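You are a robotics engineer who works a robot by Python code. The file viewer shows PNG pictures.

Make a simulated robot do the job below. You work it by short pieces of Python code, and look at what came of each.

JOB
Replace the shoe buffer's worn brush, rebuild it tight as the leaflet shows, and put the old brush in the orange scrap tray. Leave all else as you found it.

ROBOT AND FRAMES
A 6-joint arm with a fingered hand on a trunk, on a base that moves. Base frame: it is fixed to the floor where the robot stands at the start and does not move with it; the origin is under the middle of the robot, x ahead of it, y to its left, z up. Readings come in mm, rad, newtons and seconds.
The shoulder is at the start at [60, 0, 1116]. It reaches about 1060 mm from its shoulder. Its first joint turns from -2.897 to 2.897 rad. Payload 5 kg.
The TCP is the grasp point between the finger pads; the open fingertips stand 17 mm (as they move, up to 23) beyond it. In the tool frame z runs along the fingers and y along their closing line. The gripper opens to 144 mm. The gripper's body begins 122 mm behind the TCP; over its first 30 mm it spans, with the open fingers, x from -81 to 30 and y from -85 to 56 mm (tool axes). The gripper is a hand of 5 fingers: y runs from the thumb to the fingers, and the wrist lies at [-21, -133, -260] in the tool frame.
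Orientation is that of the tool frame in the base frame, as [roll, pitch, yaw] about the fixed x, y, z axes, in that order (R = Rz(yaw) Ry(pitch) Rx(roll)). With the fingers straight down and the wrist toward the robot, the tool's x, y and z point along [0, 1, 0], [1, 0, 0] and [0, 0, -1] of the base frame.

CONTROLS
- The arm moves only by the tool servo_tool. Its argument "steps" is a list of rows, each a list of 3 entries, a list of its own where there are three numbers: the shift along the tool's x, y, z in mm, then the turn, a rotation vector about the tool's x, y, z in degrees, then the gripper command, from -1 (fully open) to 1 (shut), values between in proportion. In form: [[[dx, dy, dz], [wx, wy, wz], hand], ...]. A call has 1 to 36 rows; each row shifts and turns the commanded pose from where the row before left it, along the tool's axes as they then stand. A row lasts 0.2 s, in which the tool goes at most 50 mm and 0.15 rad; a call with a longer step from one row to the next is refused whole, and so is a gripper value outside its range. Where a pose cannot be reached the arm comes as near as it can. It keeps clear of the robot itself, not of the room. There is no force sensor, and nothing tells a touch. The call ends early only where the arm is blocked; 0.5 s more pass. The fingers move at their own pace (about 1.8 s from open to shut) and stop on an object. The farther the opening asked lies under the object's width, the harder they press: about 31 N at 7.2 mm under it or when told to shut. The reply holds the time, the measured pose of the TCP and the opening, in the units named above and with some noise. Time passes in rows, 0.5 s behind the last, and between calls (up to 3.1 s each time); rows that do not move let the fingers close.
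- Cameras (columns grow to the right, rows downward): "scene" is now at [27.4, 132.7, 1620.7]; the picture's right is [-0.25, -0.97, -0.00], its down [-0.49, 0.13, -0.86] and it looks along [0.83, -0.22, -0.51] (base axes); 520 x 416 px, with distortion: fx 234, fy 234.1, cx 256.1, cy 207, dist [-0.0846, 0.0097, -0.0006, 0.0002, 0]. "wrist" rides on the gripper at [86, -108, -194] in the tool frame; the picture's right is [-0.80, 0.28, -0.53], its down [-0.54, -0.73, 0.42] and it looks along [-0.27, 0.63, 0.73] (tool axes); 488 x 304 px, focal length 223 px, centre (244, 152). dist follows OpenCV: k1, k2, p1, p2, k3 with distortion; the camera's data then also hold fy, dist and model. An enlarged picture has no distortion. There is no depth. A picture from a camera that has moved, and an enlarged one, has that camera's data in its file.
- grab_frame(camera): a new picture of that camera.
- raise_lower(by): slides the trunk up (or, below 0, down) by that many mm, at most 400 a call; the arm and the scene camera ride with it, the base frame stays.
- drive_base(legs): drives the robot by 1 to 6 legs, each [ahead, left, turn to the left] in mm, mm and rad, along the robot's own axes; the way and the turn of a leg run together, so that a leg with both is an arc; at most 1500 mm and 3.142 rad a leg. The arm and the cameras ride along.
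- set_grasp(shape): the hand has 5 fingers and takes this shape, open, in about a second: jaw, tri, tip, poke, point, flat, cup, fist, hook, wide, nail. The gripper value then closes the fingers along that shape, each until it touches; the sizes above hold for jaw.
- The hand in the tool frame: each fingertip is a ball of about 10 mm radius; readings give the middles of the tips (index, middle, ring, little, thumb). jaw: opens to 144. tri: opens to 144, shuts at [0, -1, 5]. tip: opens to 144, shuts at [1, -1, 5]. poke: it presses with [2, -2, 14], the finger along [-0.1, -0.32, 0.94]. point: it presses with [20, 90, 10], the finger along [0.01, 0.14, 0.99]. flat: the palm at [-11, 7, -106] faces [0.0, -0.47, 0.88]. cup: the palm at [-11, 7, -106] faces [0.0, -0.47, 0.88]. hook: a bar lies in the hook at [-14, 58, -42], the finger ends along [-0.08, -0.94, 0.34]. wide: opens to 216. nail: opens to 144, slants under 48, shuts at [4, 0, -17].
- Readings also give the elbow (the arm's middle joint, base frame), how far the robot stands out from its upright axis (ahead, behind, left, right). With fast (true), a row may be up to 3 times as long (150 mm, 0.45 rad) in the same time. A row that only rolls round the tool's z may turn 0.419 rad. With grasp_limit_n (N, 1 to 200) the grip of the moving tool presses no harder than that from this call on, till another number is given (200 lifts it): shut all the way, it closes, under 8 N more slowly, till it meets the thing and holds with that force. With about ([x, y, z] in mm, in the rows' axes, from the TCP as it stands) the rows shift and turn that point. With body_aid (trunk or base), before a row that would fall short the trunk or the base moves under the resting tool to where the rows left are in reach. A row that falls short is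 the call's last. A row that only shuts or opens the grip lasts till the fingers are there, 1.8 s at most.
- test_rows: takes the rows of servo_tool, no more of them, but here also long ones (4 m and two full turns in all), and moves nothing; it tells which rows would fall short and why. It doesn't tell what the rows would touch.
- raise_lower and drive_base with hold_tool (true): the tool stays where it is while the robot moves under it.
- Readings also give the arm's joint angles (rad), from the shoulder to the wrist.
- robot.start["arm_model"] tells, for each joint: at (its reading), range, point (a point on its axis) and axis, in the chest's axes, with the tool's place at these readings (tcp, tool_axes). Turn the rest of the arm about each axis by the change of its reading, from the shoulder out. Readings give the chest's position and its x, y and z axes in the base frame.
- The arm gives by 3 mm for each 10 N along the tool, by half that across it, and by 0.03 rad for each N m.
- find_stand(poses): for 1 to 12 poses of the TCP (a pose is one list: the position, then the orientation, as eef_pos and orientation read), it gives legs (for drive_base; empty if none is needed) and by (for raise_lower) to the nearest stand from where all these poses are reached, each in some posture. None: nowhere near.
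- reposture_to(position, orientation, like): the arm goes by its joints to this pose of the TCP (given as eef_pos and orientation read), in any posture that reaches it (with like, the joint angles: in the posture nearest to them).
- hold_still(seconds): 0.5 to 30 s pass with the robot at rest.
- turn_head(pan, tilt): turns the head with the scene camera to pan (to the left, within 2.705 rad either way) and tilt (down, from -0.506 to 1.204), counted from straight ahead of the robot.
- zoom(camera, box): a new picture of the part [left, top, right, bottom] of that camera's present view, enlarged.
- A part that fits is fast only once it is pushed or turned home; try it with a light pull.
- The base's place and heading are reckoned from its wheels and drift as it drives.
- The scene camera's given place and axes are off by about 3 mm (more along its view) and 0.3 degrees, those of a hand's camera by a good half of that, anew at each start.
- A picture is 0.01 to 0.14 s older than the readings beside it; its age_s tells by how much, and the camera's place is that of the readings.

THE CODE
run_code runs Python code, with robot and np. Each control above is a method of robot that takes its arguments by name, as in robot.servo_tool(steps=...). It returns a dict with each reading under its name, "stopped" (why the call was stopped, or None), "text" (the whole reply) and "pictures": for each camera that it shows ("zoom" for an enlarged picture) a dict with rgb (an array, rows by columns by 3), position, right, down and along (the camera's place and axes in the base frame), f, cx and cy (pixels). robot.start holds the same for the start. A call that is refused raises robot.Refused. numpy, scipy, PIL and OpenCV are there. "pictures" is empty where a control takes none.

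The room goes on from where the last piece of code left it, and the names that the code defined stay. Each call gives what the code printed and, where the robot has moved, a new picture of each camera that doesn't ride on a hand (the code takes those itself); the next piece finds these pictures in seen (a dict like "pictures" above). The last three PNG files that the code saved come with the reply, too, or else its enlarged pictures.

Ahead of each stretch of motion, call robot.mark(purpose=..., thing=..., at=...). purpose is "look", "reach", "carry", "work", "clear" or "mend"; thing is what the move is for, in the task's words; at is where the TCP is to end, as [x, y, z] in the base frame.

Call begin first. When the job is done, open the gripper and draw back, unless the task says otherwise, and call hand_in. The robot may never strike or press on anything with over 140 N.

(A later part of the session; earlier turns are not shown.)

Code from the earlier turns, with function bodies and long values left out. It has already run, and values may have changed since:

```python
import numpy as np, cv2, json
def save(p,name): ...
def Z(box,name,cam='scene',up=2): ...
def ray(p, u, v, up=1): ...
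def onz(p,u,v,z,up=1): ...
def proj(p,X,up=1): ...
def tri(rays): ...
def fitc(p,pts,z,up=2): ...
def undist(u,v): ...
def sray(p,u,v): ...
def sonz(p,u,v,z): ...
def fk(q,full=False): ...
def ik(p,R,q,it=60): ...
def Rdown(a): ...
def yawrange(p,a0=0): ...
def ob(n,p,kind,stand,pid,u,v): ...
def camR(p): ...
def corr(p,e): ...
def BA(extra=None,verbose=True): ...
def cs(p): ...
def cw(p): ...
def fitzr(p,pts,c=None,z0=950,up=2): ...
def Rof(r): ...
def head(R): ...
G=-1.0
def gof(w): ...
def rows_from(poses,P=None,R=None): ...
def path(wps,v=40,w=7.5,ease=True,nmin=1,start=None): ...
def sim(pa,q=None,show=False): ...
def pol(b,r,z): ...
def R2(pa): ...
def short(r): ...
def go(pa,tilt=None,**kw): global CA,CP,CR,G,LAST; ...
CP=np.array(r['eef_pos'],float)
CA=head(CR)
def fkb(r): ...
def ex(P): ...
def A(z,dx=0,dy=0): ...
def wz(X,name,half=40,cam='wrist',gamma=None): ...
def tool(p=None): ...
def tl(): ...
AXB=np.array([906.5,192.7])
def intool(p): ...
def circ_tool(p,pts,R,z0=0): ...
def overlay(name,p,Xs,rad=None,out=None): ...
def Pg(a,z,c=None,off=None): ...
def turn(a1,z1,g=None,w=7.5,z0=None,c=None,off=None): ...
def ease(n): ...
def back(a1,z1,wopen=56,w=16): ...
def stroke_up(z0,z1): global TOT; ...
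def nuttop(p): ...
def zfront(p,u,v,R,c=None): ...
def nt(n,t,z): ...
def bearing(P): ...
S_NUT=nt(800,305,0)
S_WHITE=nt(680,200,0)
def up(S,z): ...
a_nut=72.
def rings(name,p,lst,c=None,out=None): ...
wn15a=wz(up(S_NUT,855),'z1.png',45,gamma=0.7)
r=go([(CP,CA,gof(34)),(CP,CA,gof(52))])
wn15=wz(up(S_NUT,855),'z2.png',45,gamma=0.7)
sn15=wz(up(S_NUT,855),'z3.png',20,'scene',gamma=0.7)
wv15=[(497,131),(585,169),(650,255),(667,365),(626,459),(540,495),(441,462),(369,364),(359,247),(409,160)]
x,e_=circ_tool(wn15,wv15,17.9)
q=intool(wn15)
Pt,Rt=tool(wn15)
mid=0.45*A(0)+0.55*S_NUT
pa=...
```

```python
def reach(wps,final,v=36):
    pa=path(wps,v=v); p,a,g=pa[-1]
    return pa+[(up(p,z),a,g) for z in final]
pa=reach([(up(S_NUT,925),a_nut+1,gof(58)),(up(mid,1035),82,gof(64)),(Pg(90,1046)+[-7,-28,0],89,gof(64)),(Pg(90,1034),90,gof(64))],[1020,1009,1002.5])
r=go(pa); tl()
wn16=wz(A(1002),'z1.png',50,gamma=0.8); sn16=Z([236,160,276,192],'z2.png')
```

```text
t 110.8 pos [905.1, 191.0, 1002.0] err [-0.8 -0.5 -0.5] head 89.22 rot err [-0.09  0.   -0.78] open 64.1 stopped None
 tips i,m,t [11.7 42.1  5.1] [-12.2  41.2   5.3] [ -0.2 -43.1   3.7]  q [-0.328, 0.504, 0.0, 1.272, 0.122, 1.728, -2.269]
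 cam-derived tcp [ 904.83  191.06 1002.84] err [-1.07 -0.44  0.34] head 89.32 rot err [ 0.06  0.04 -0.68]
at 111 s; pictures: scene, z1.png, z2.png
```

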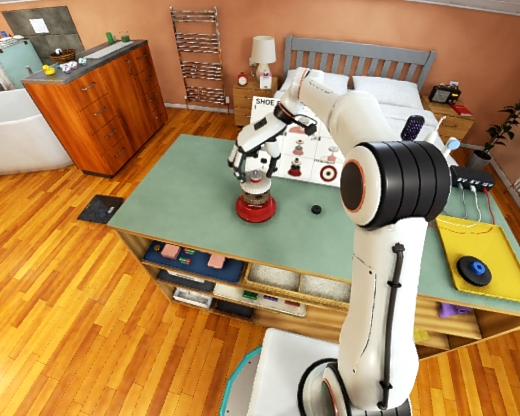

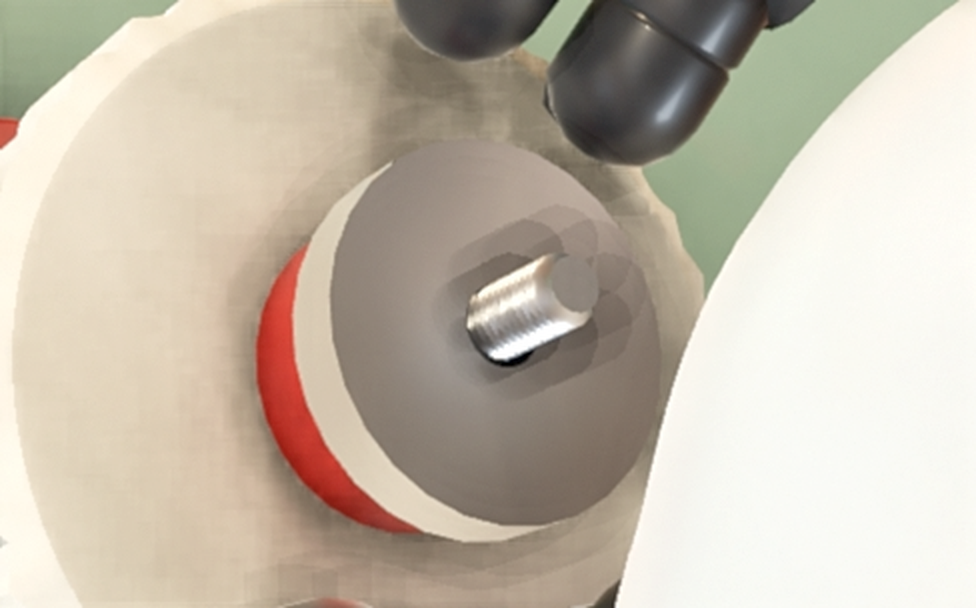

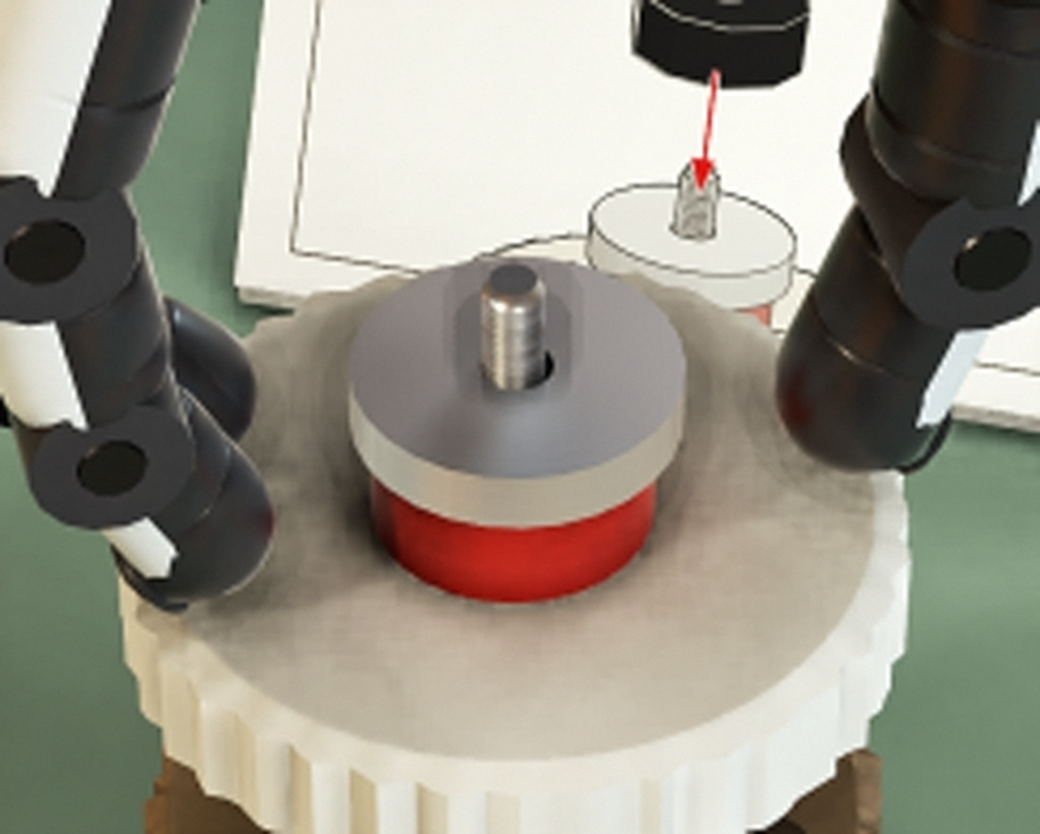

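```python
from scipy.ndimage import map_coordinates, gaussian_filter
def refine(p,pts,cen,span=5):
    """move picked points (2x coords) onto the nearest colour edge along the direction from cen"""
    a=gaussian_filter(p['rgb'].astype(float),(0.7,0.7,0)); out=[]
    for u,v in pts:
        n=np.array([u,v],float)-cen; n/=np.linalg.norm(n); tn=np.array([-n[1],n[0]]); s=np.arange(-span,span+.01,0.25); g=0
        for k in (-2,0,2):
            U=(np.array([u,v])+k*tn+np.outer(s,n)+0.5)/2-0.5
            prof=np.stack([map_coordinates(a[...,c],[U[:,1],U[:,0]],order=3,mode='nearest') for c in range(3)],1)
            g=g+np.linalg.norm(np.gradient(prof,axis=0),axis=1)
        out.append(np.array([u,v])+s[np.argmax(g)]*n)
    return np.array(out)
pts=refine(wn16,[(331,290),(340,230),(370,180),(420,147),(470,139),(530,152),(590,195),(640,270),(645,440),(600,500),(520,525),(450,508),(390,460),(345,380)],np.array([495,330]))
print(circ_tool(wn16,pts,21))
X,e_=tri([ray(cs(sn16),513,279,2),ray(cw(wn16),574,284,2)]); print('stud tip',X,e_)
Pt,Rt=tool(wn16); print('tip in tool',Rt.T@(X-Pt))
ft=np.array(r['fingertips'])[[0,1,4]]
overlay('z2.png',cs(sn16),[np.array([905,191,1002.4])+Rof(r)@f for f in ft],10)
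```

```text
(array([-3.36, -0.53, -0.52]), np.float64(0.3857847197763533))
stud tip [ 909.46  192.7  1014.  ] [0.23869388763854052, 0.23869388763859398]
tip in tool [ -4.6    1.71 -11.16]
at 111 s; pictures: z2.png
```

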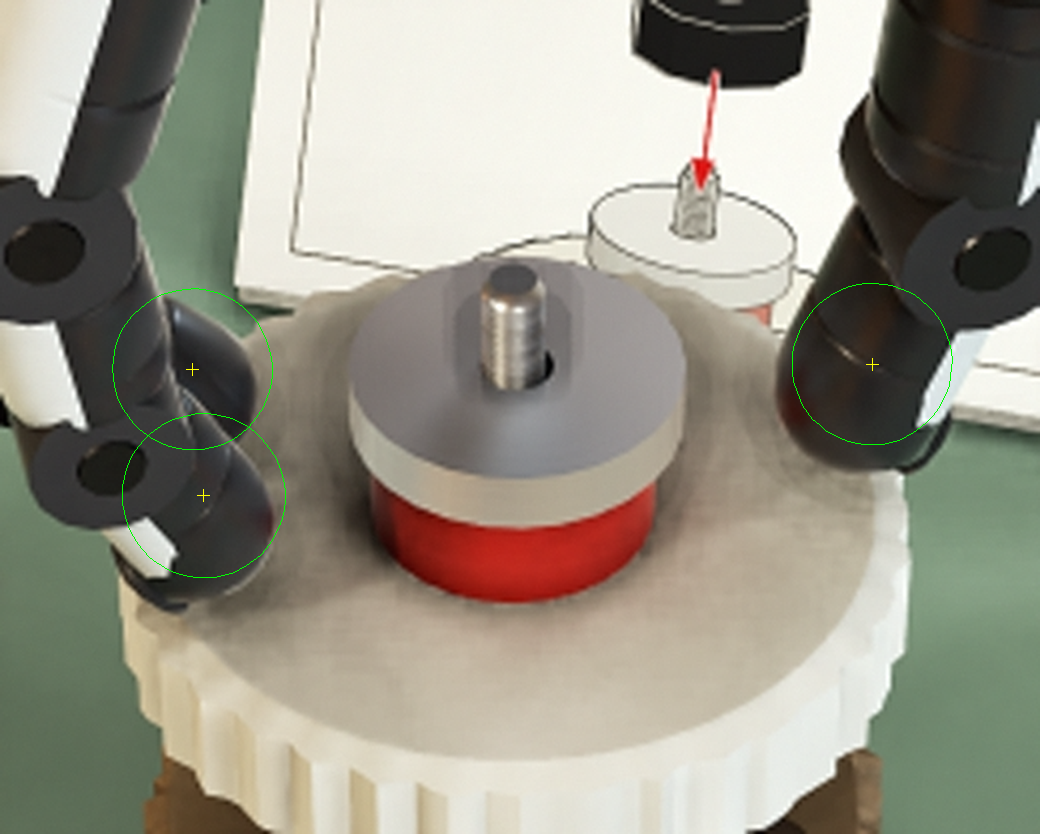

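```python
AXC=np.array([908.0,192.0]); OFF=np.array([0,0.5,0])
P=np.array([908.6,191.0,1003.5])
robot.mark(purpose='reach',thing="washer",at=[908.5,191,1003.5])
r=go([(P,90,gof(54)),(P,90,gof(24))],grasp_limit_n=15); tl()
wn17=wz(A(1002),'z1.png',50,gamma=0.8); sn17=Z([236,160,276,192],'z2.png')
```

```text
t 112.3 pos [907.7, 192.1, 1002.7] err [-0.9  1.1 -0.8] head 89.22 rot err [-0.09  0.   -0.78] open 35.7 stopped None
 tips i,m,t [12.1 27.1  4.6] [-13.   26.4   4.6] [  0.  -26.7   3.1]  q [-0.33, 0.515, 0.0, 1.255, 0.119, 1.735, -2.267]
 cam-derived tcp [ 909.92  191.72 1003.91] err [1.32 0.72 0.41] head 89.31 rot err [-0.07 -0.1  -0.69]
at 112 s; pictures: scene, z1.png, z2.png
```

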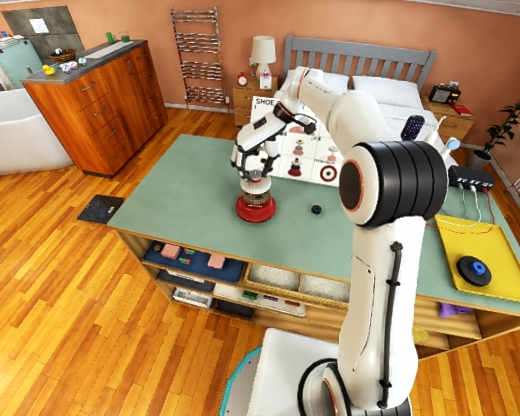

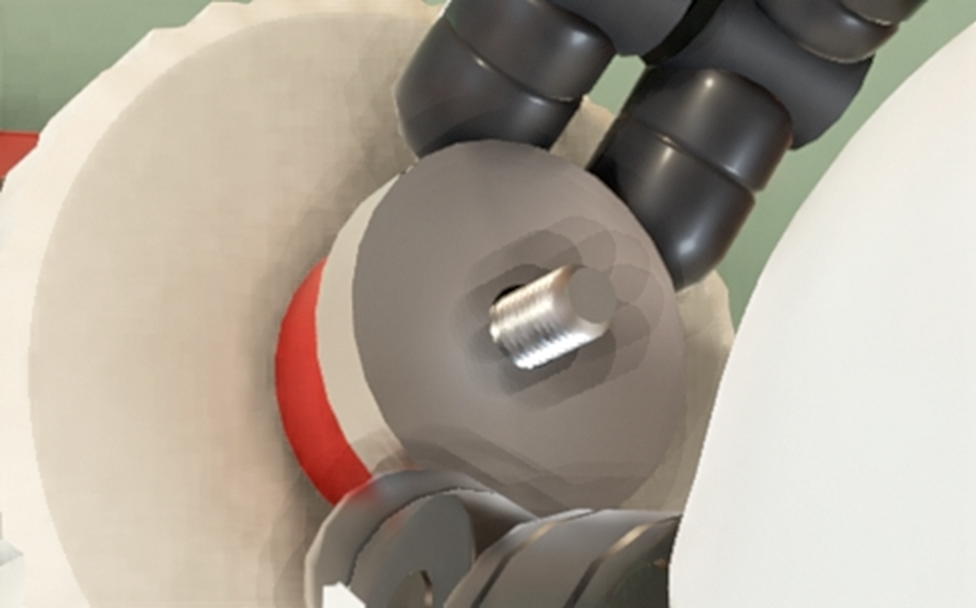

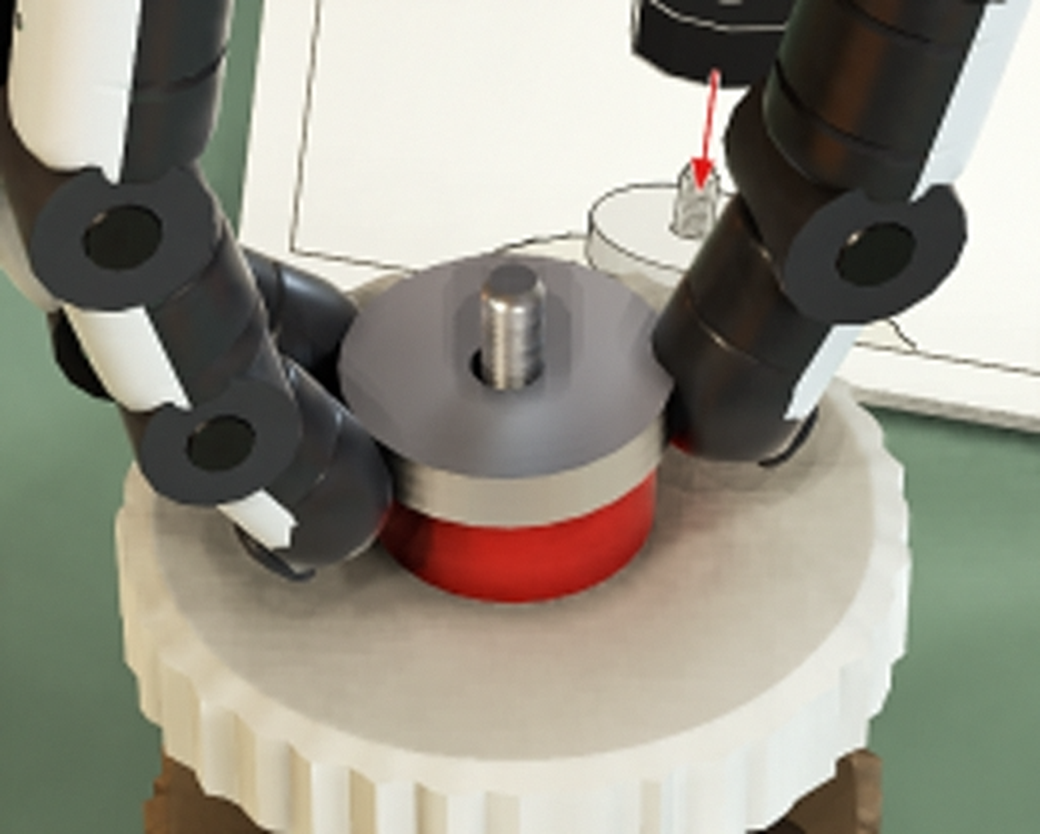

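```python
robot.mark(purpose='carry',thing="washer",at=[857,-26,866])
P0=CP.copy()
r=go([(P0+[0,-0.8,dz],CA,G) for dz in (2,7,15,25,34)]); tl()
wn18=wz(A(1020),'z1.png',70,gamma=0.8); sn18=Z([236,152,276,184],'z2.png')
```

```text
t 113.7 pos [909.3, 190.7, 1038.1] err [0.7 0.5 0.6] head 89.22 rot err [-0.09 -0.11 -0.78] open 35.4 stopped None
 tips i,m,t [12.5 26.2  5. ] [-13.   26.4   4.6] [  0.  -26.7   3.1]  q [-0.326, 0.51, 0.0, 1.178, 0.072, 1.824, -2.26]
 cam-derived tcp [ 909.84  190.07 1037.41] err [ 1.24 -0.13 -0.09] head 89.29 rot err [-0.02 -0.09 -0.71]
at 114 s; pictures: scene, z1.png, z2.png
```

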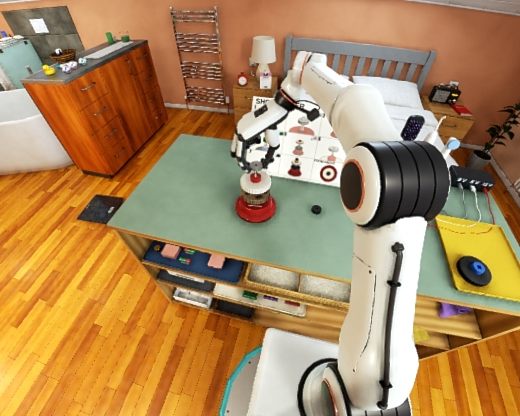

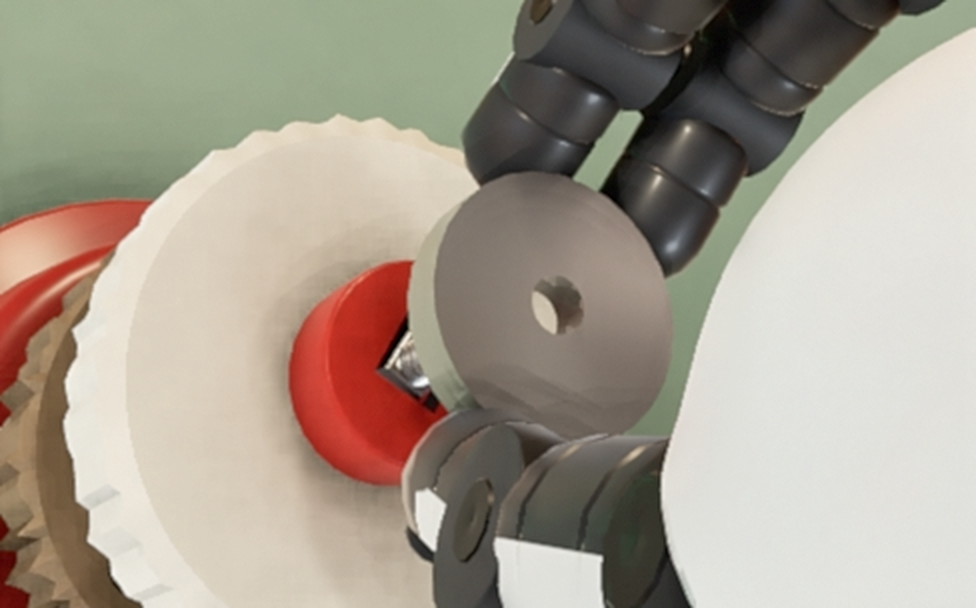

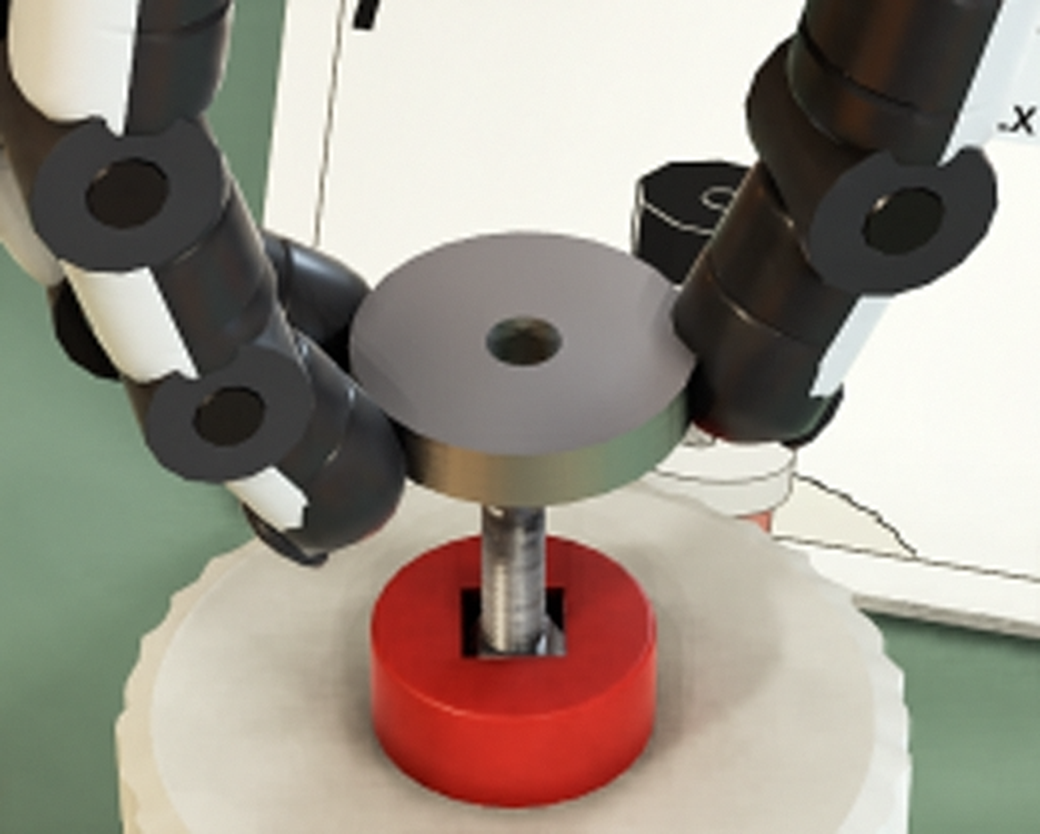

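```python
pts=refine(wn18,[(434,282),(445,230),(475,190),(535,172),(590,190),(635,230),(665,280),(672,335),(660,392),(470,392),(445,340)],np.array([555,305]))
W_T,e_=circ_tool(wn18,pts,21); print(W_T,e_)
NUTP=np.array([857.0,-26.3,857.2])
Pw=NUTP-Rdown(a_nut)@W_T+[0,0,8]; print(Pw)
mid=0.45*A(0)+0.55*S_NUT
pa=reach([(up(mid,1035),82,G),(up(Pw,930),a_nut+1,G),(up(Pw,890),a_nut,G)],[878,Pw[2]+5])
r=go(pa); tl()
wn19=wz(NUTP+[0,0,8],'z1.png',50,gamma=0.8); sn19=wz(NUTP,'z2.png',20,'scene',gamma=0.8)
```

```text
[-0.42 -0.18  0.07] 0.12388380808712895
[856.65 -26.   865.27]
t 116.3 pos [853.9, -26.5, 869.2] err [-2.75 -0.5  -1.07] head 71.52 rot err [ 0.29  0.03 -0.48] open 35.2 stopped None
 tips i,m,t [12.5 26.2  5. ] [-13.   26.4   4.6] [  0.  -26.7   3.1]  q [0.065, 0.517, 0.0, 1.592, 0.271, 1.456, -2.431]
 cam-derived tcp [853.95 -25.43 870.64] err [-2.7   0.58  0.37] head 71.50 rot err [ 0.18 -0.05 -0.5 ]
at 116 s; pictures: scene, z1.png, z2.png
```

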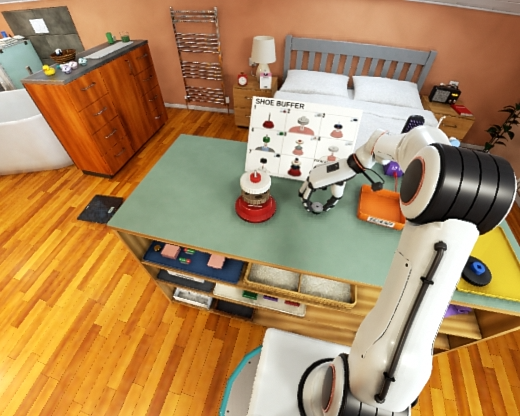

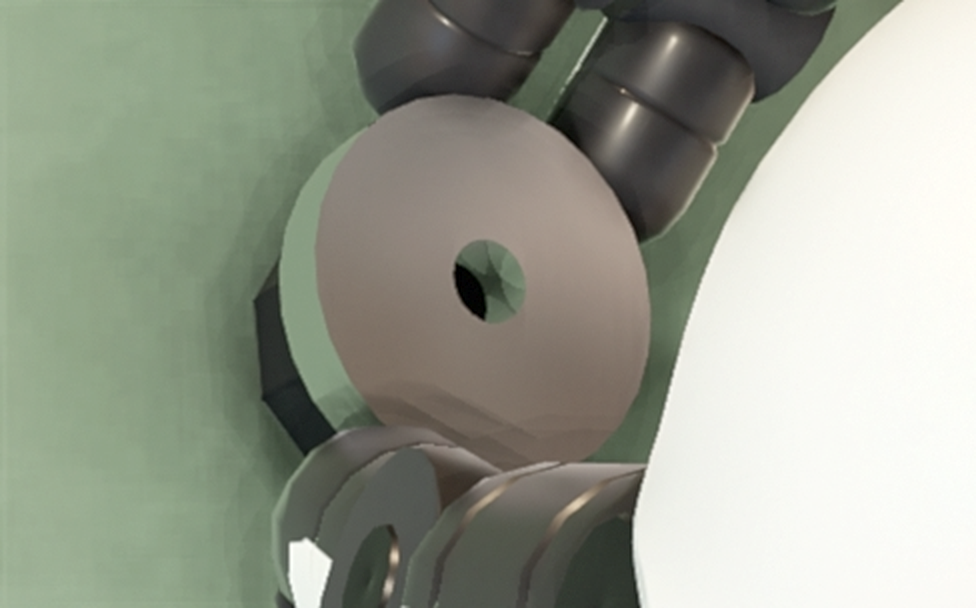

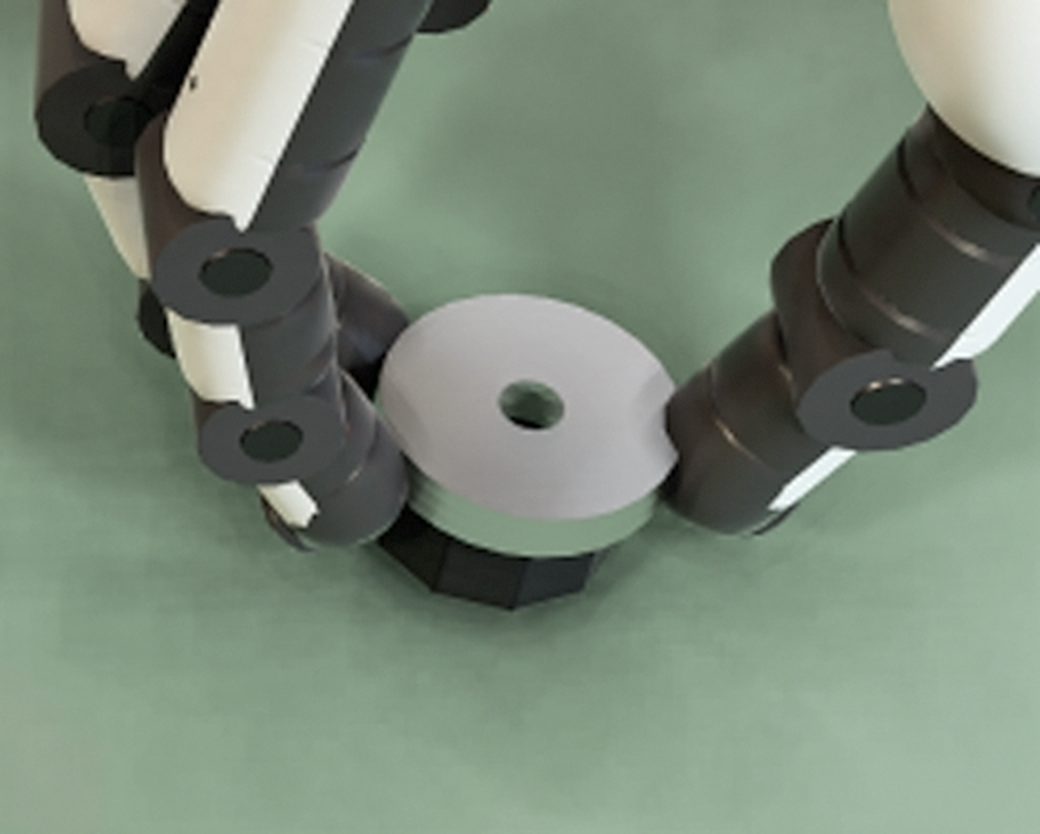

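```python
P=CP+[2.6,0,0]
r=go([(up(P,867.5),CA,G),(up(P,864.6),CA,G)]); tl()
WASH_CP=CP.copy()
robot.mark(purpose='clear',thing="washer",at=[859,-26,900])
r=go([(CP,CA,gof(44)),(CP,CA,gof(60))]); tl()
wn20=wz(NUTP+[0,0,8],'z1.png',50,gamma=0.8); sn20=wz(NUTP,'z2.png',20,'scene',gamma=0.8)
wh=Z([236,160,276,192],'z3.png')
```

```text
t 117.1 pos [857.6, -26.8, 863.6] err [-1.65 -0.8  -1.  ] head 71.52 rot err [ 0.14 -0.05 -0.48] open 35.2 stopped None
 tips i,m,t [12.5 26.2  5. ] [-13.   26.4   4.6] [  0.  -26.7   3.1]  q [0.063, 0.531, 0.0, 1.585, 0.276, 1.445, -2.433]
 cam-derived tcp [856.94 -24.96 865.16] err [-2.31  1.04  0.56] head 71.64 rot err [ 0.15 -0.13 -0.36]
t 119.0 pos [857.5, -26.7, 863.9] err [-1.75 -0.7  -0.7 ] head 71.52 rot err [ 0.14 -0.05 -0.48] open 60.5 stopped None
 tips i,m,t [13.1 38.6  4.8] [-13.3  40.4   5. ] [ -1.1 -40.8   3.9]  q [0.063, 0.531, 0.0, 1.585, 0.276, 1.445, -2.433]
 cam-derived tcp [856.94 -24.86 865.42] err [-2.31  1.14  0.82] head 71.63 rot err [ 0.15 -0.16 -0.37]
at 119 s; pictures: scene, z1.png, z2.png, z3.png
```

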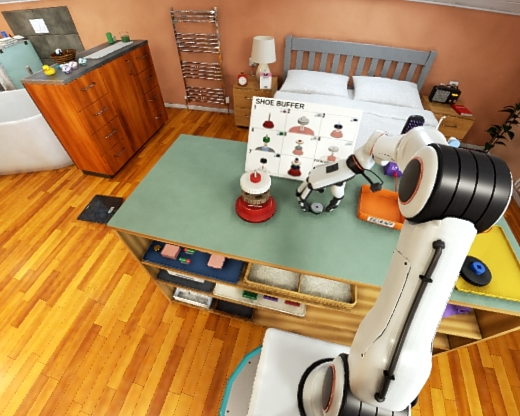

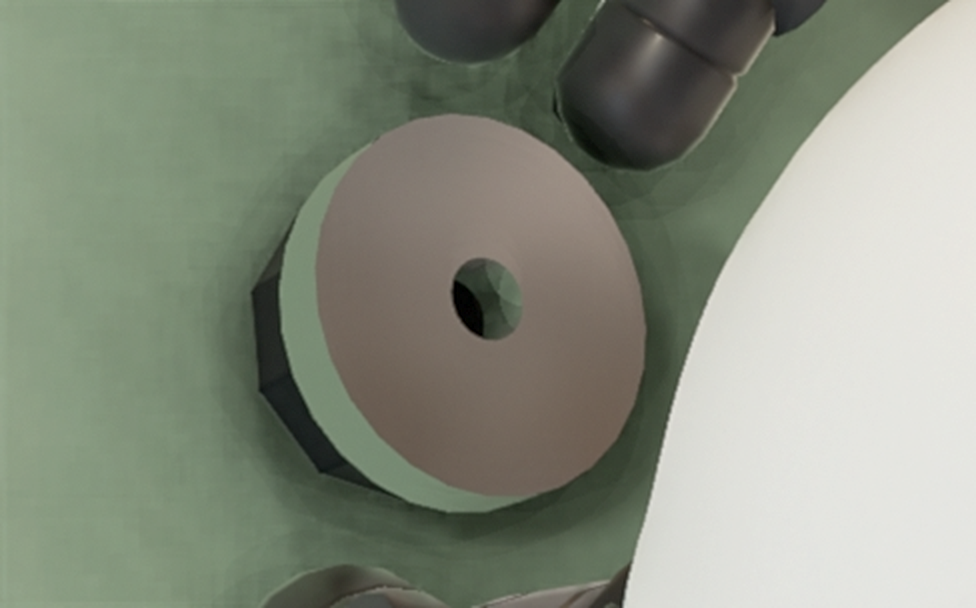

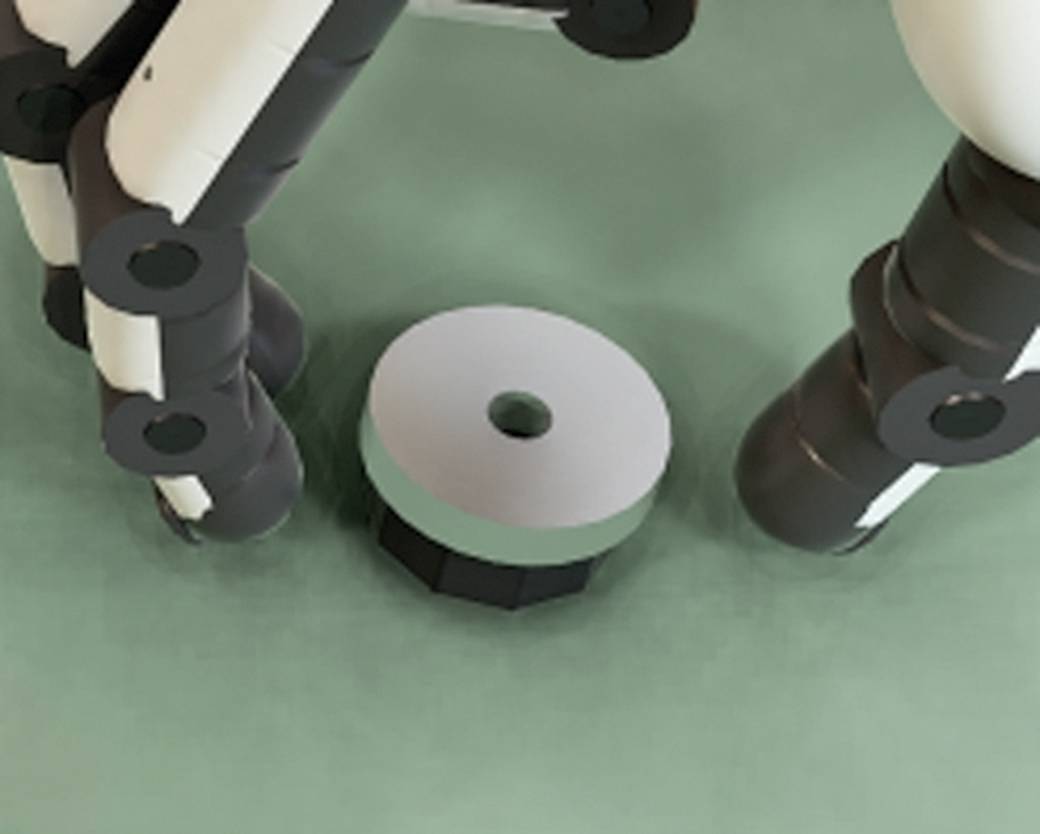

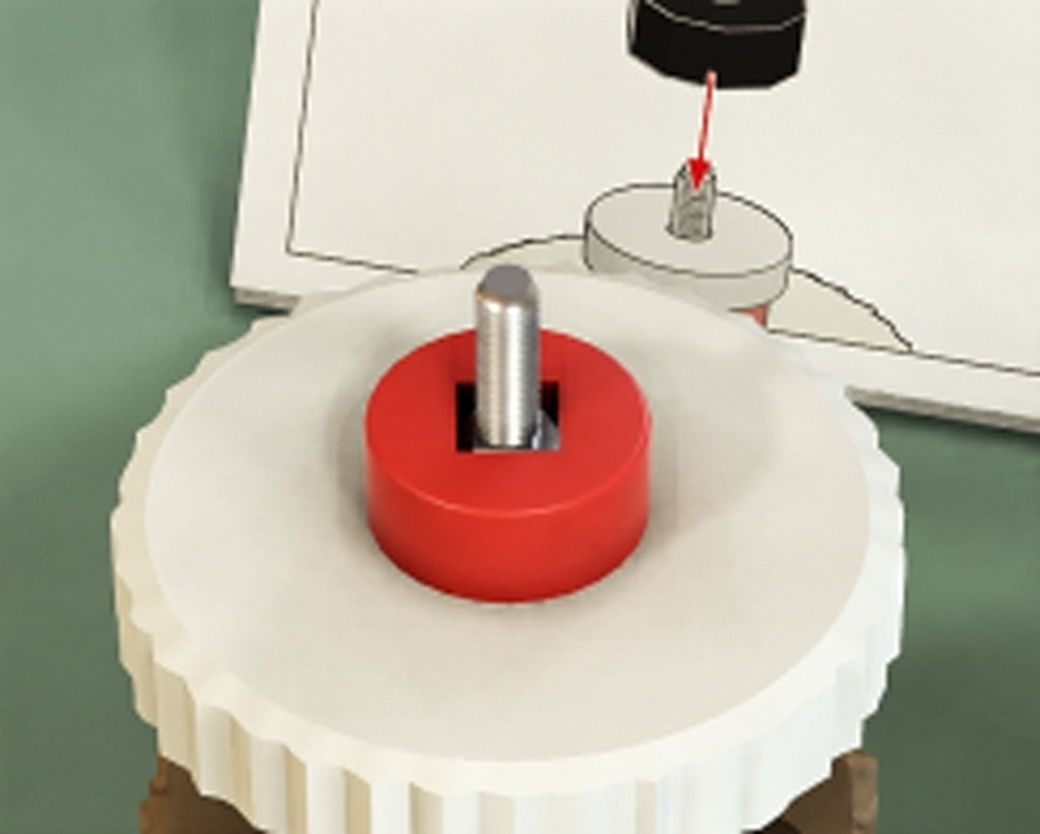

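```python
pts=refine(wn20,[(317,270),(327,200),(365,145),(450,114),(520,128),(580,170),(625,240),(645,320),(635,410),(590,468),(500,496),(430,477),(370,425),(330,350)],np.array([483,300]))
WASH_T,e_=circ_tool(wn20,pts,21); print(WASH_T,e_)
p=cs(wh)
def sqyaw(P):
    P=np.array(P)[:,:2]; ang=[];L=[]
    for i in range(4):
        d=P[(i+1)%4]-P[i]; ang.append(np.arctan2(d[1],d[0])*4); L.append(np.linalg.norm(d))
    return np.degrees(np.angle(np.exp(1j*np.array(ang)).sum())/4),np.array(L),P.mean(0)
print(sqyaw([onz(p,u,v,993.5,2) for u,v in [(455,381),(558,381),(561,451),(456,452)]]))
robot.mark(purpose='reach',thing="white wheel",at=[908.5,191.5,979])
PW=np.array([908.8,191.6,0])
mid=0.45*A(0)+0.55*S_NUT
pa=reach([(up(CP,925),a_nut+1,gof(70)),(up(mid,1030),82,gof(110)),(up(PW,1042)+[-7,-28,0],89,gof(130)),(up(PW,1028),90.7,gof(130))],[1008,990,979.5])
r=go(pa); tl()
wn21=wz(A(979),'z1.png',100,gamma=0.9); sn21=Z([222,160,290,214],'z2.png')
```

```text
[-0.56 -0.27  0.54] 0.2039769148458852
(np.float64(-7.499066256363298), array([12.99, 13.25, 13.09, 13.43]), array([907.32, 192.97]))
t 122.2 pos [908.8, 192.5, 978.6] err [ 0.   0.9 -0.9] head 90.32 rot err [-0.21 -0.06 -0.38] open 128.0 stopped None
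 tips i,m,t [12.9 74.5  5.7] [-12.1  74.9   6.1] [ -0.2 -77.1   4.6]  q [-0.33, 0.529, 0.0, 1.292, 0.138, 1.691, -2.292]
 cam-derived tcp [907.88 191.15 979.76] err [-0.92 -0.45  0.26] head 90.35 rot err [-0.17 -0.19 -0.35]
at 122 s; pictures: scene, z1.png, z2.png
```

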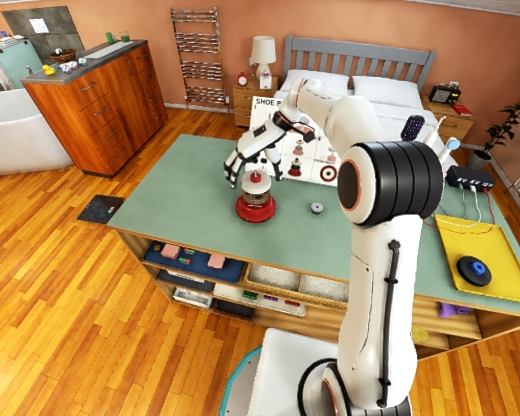

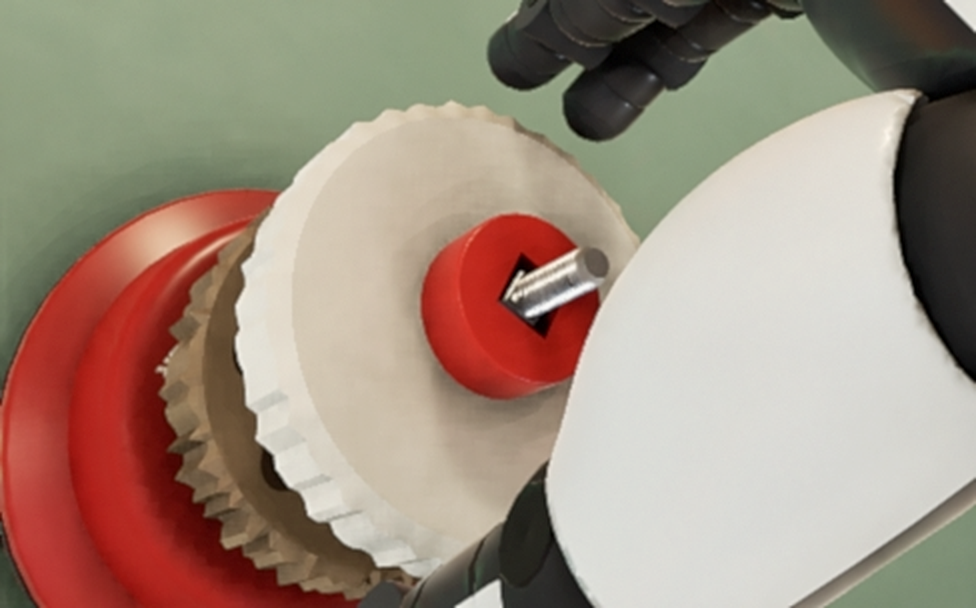

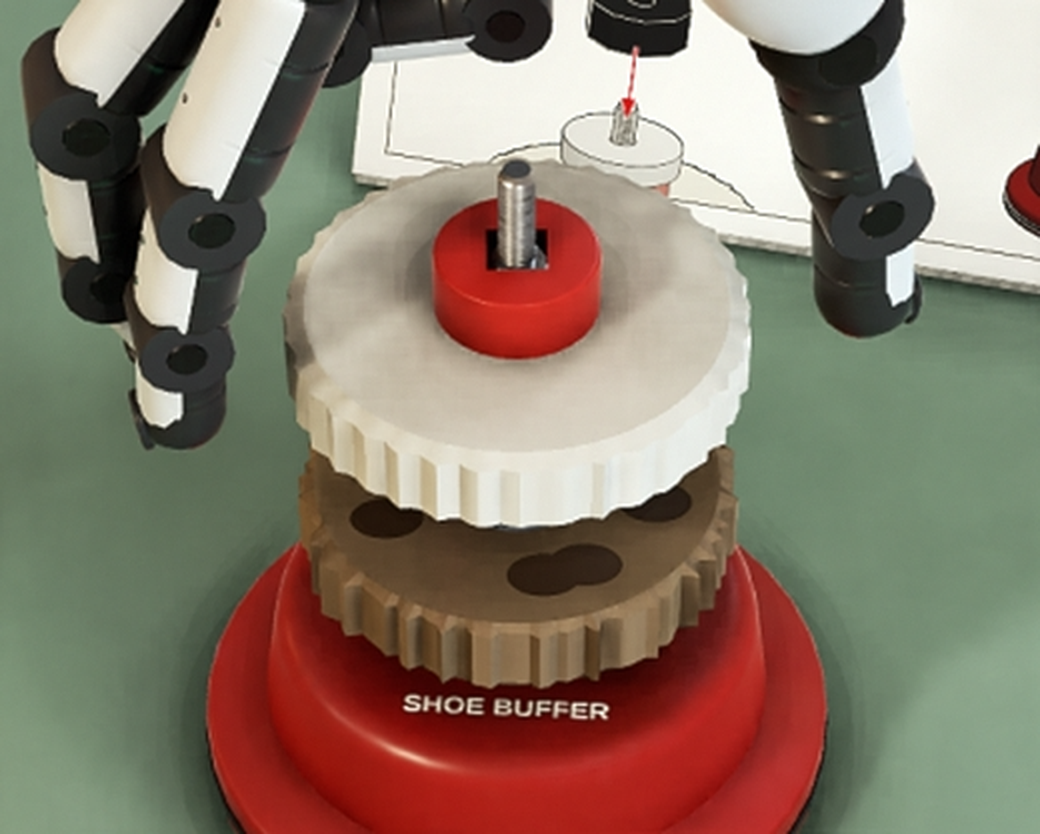

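```python
pts=refine(wn21,[(293,300),(300,220),(335,160),(390,126),(440,118),(500,130),(305,385),(345,460),(410,515),(460,535)],np.array([480,320]),3)
print(circ_tool(wn21,pts,46.3))
q=intool(wn21); print('tip',onz(q,594,263,979.3-1015.5,2))
r=go([(CP,CA,gof(112)),(CP,CA,gof(85))],grasp_limit_n=20); tl()
wn22=wz(A(979),'z1.png',100,gamma=0.9); sn22=Z([222,160,290,214],'z2.png')
```

```text
(array([-0.53,  0.63,  1.44]), np.float64(0.4385768628387581))
tip [ -0.64   0.08 -36.2 ]
t 124.1 pos [908.9, 192.0, 978.6] err [ 0.1  0.4 -0.9] head 90.32 rot err [-0.2  -0.17 -0.38] open 91.7 stopped None
 tips i,m,t [11.6 56.7  6.5] [-13.1  56.5   6.1] [  0.1 -56.1   5.4]  q [-0.33, 0.529, 0.0, 1.292, 0.138, 1.689, -2.292]
 cam-derived tcp [907.91 190.65 979.71] err [-0.89 -0.95  0.21] head 90.33 rot err [-0.19 -0.25 -0.37]
at 124 s; pictures: scene, z1.png, z2.png
```

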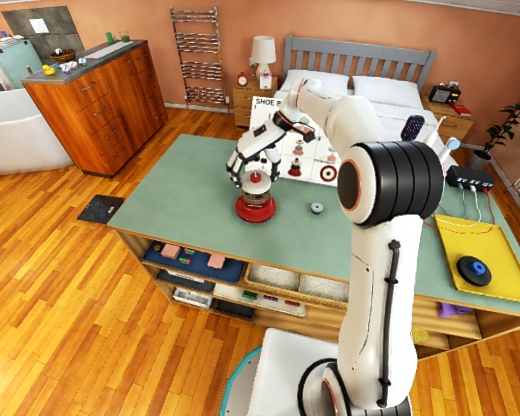

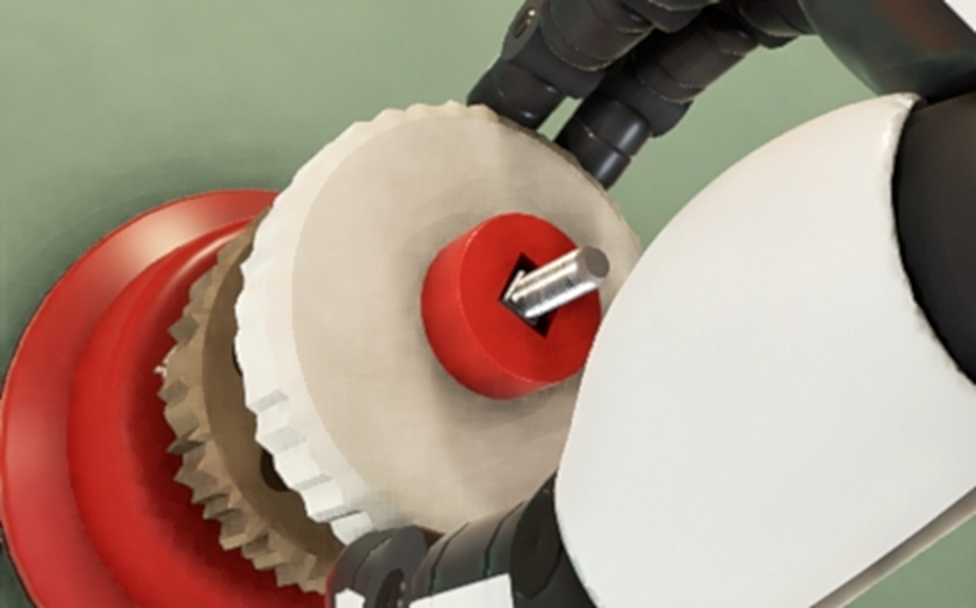

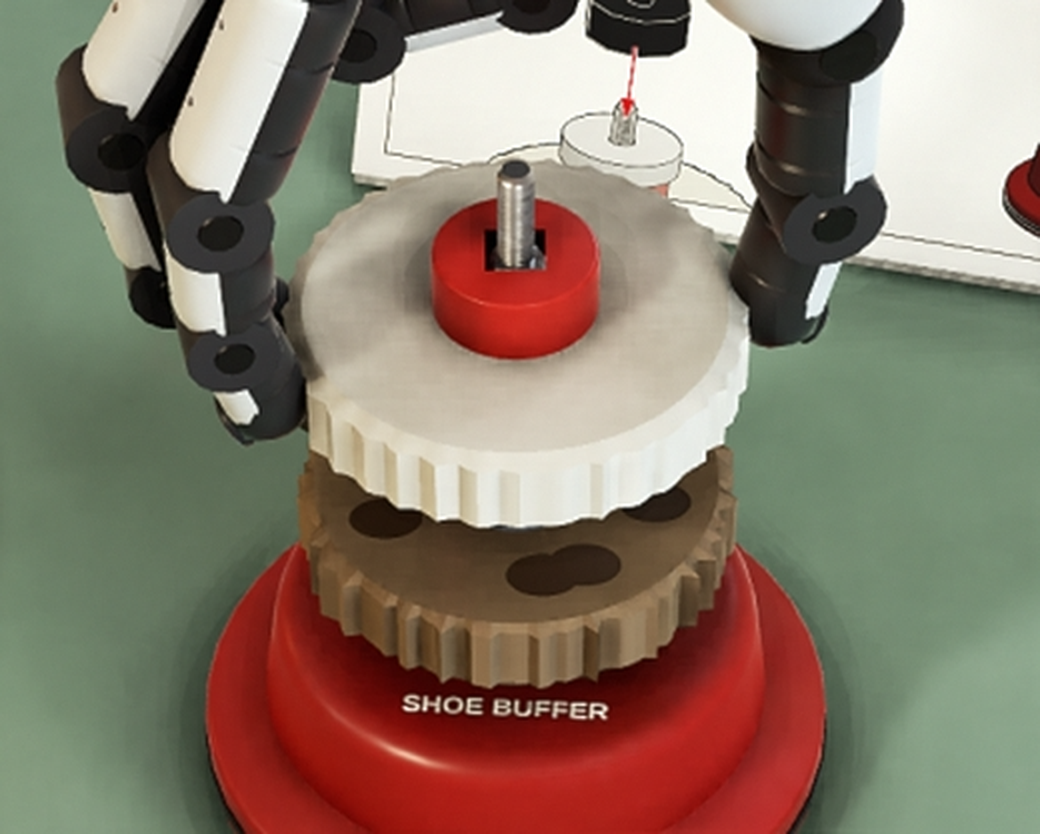

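```python
robot.mark(purpose='carry',thing="white wheel",at=[704,-77,861])
WHITE_GRASP=(CP.copy(),CA)
P0=CP.copy()
r=go([(P0+[0,-0.2,dz],CA,G) for dz in (2,7,15,25,36,48,60,70)]); tl()
wn23=wz(A(1040),'z1.png',110,gamma=0.9); sn23=Z([222,136,290,190],'z2.png')
```

```text
t 126.2 pos [909.9, 193.5, 1047.5] err [ 1.1  2.1 -2. ] head 90.26 rot err [-0.26  0.17 -0.44] open 91.4 stopped None
 tips i,m,t [11.6 56.4  6. ] [-13.1  56.5   6.1] [  0.1 -56.1   5.4]  q [-0.333, 0.52, 0.0, 1.136, 0.045, 1.873, -2.271]
 cam-derived tcp [ 909.02  192.91 1048.55] err [ 0.22  1.51 -0.95] head 90.44 rot err [-0.19  0.19 -0.26]
at 126 s; pictures: scene, z1.png, z2.png
```

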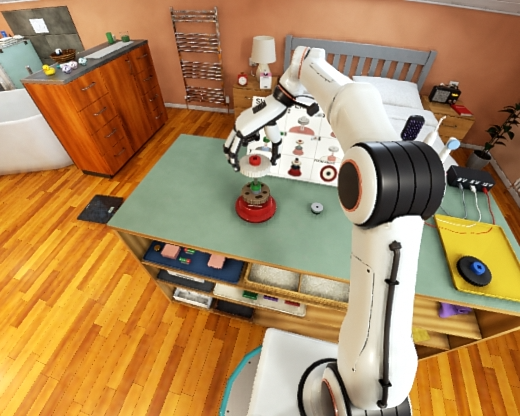

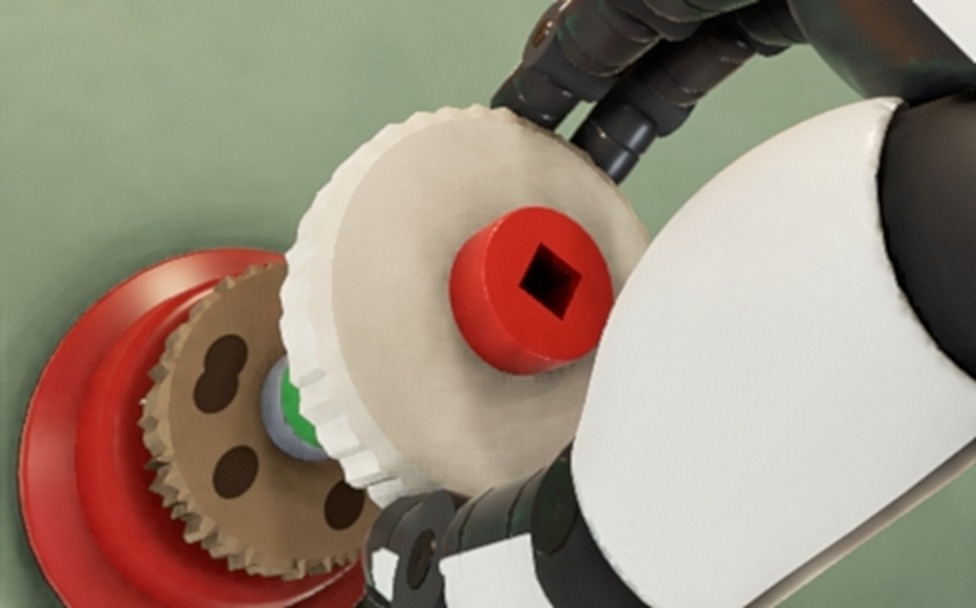

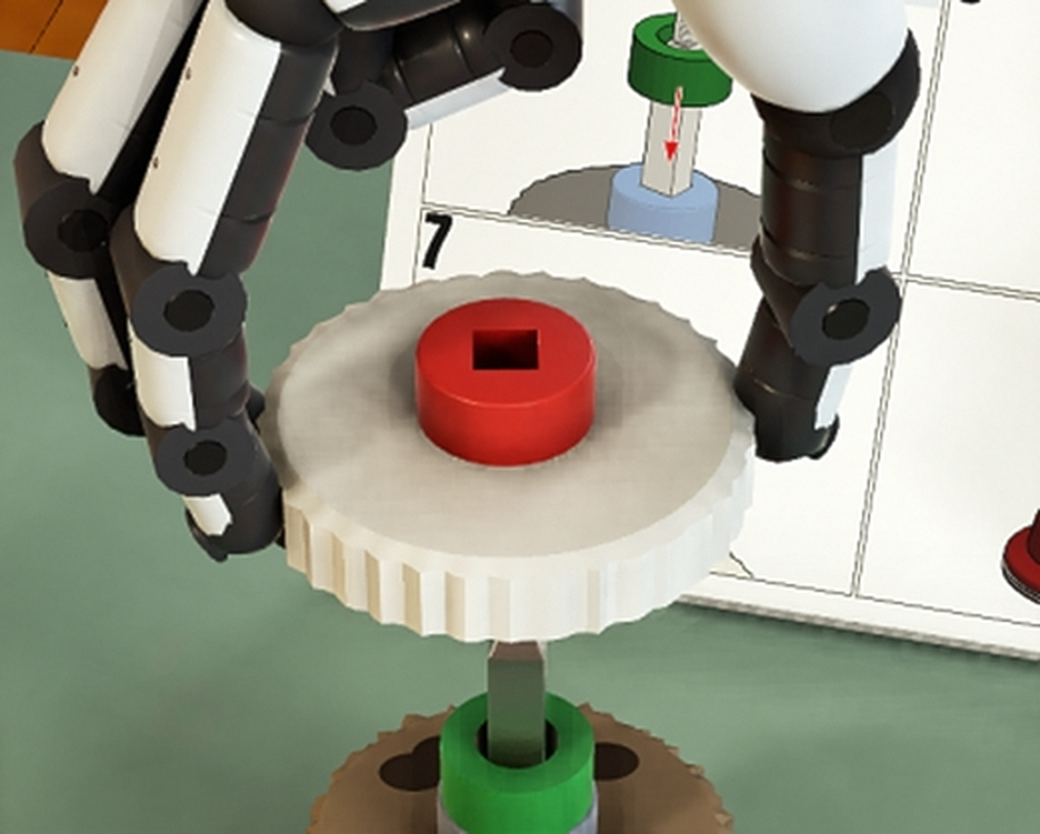

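```python
a_wh=57.
mid=0.55*A(0)+0.45*S_WHITE
pa=reach([(up(mid,1035),75,G),(up(S_WHITE,925),a_wh+1,G),(up(S_WHITE,890),a_wh,G)],[874,865,861,859.5])
for p_,a_,g_ in pa: print(p_,round(a_),round(np.linalg.norm(p_[:2]-AXB)),round(np.linalg.norm(p_[:2]-S_NUT[:2])))
t=robot.test_rows(steps=R2(pa))['text']; print(t); print(sim(pa))
if t.startswith('every'):
    r=go(pa); tl()
    wn24=wz(up(S_WHITE,860),'z1.png',110,gamma=0.9); sn24=wz(up(S_WHITE,860),'z2.png',35,'scene')
```

```text
[ 899.64  179.76 1049.33] 89 15 210
[ 881.59  156.76 1048.07] 86 44 184
[ 859.59  128.59 1045.04] 82 79 154
[ 838.32  101.16 1040.75] 79 114 128
[ 817.89   74.58 1035.63] 75 148 107
[ 796.4    46.3  1028.05] 72 183 93
[ 772.41   14.45 1015.48] 69 223 92
[748.56 -17.37 998.67] 66 263 107
[727.53 -45.52 978.38] 63 298 130
[712.01 -66.34 955.37] 60 324 149
[704.69 -76.19 930.41] 58 336 159
[704.44 -76.52 905.39] 57 337 159
[704.44 -76.52 890.  ] 57 337 159
[704.44 -76.52 874.  ] 57 337 159
[704.44 -76.52 865.  ] 57 337 159
[704.44 -76.52 861.  ] 57 337 159
[704.44 -76.52 859.5 ] 57 337 159
every row is in reach
fingertips at the last pose, as now bent (base frame): [[723.0, -21.0, 853.0], [744.0, -35.0, 853.0], [728.0, -100.0, 951.0], [741.0, -110.0, 959.0], [671.0, -121.0, 855.0]]
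(array([ 0.33,  0.21,  0.  ,  2.06,  0.37,  1.3 , -2.5 ]), np.float64(0.11739150692093636))
t 130.5 pos [701.6, -75.6, 858.7] err [-2.84  0.92 -0.8 ] head 56.51 rot err [-0.19  0.19 -0.49] open 91.4 stopped None
 tips i,m,t [11.6 56.4  6. ] [-13.1  56.5   6.1] [  1.  -55.7   4.2]  q [0.325, 0.202, 0.0, 2.075, 0.374, 1.288, -2.491]
 cam-derived tcp [701.82 -74.47 859.3 ] err [-2.62  2.05 -0.2 ] head 56.60 rot err [-0.11  0.05 -0.4 ]
at 131 s; pictures: scene, z1.png, z2.png
```

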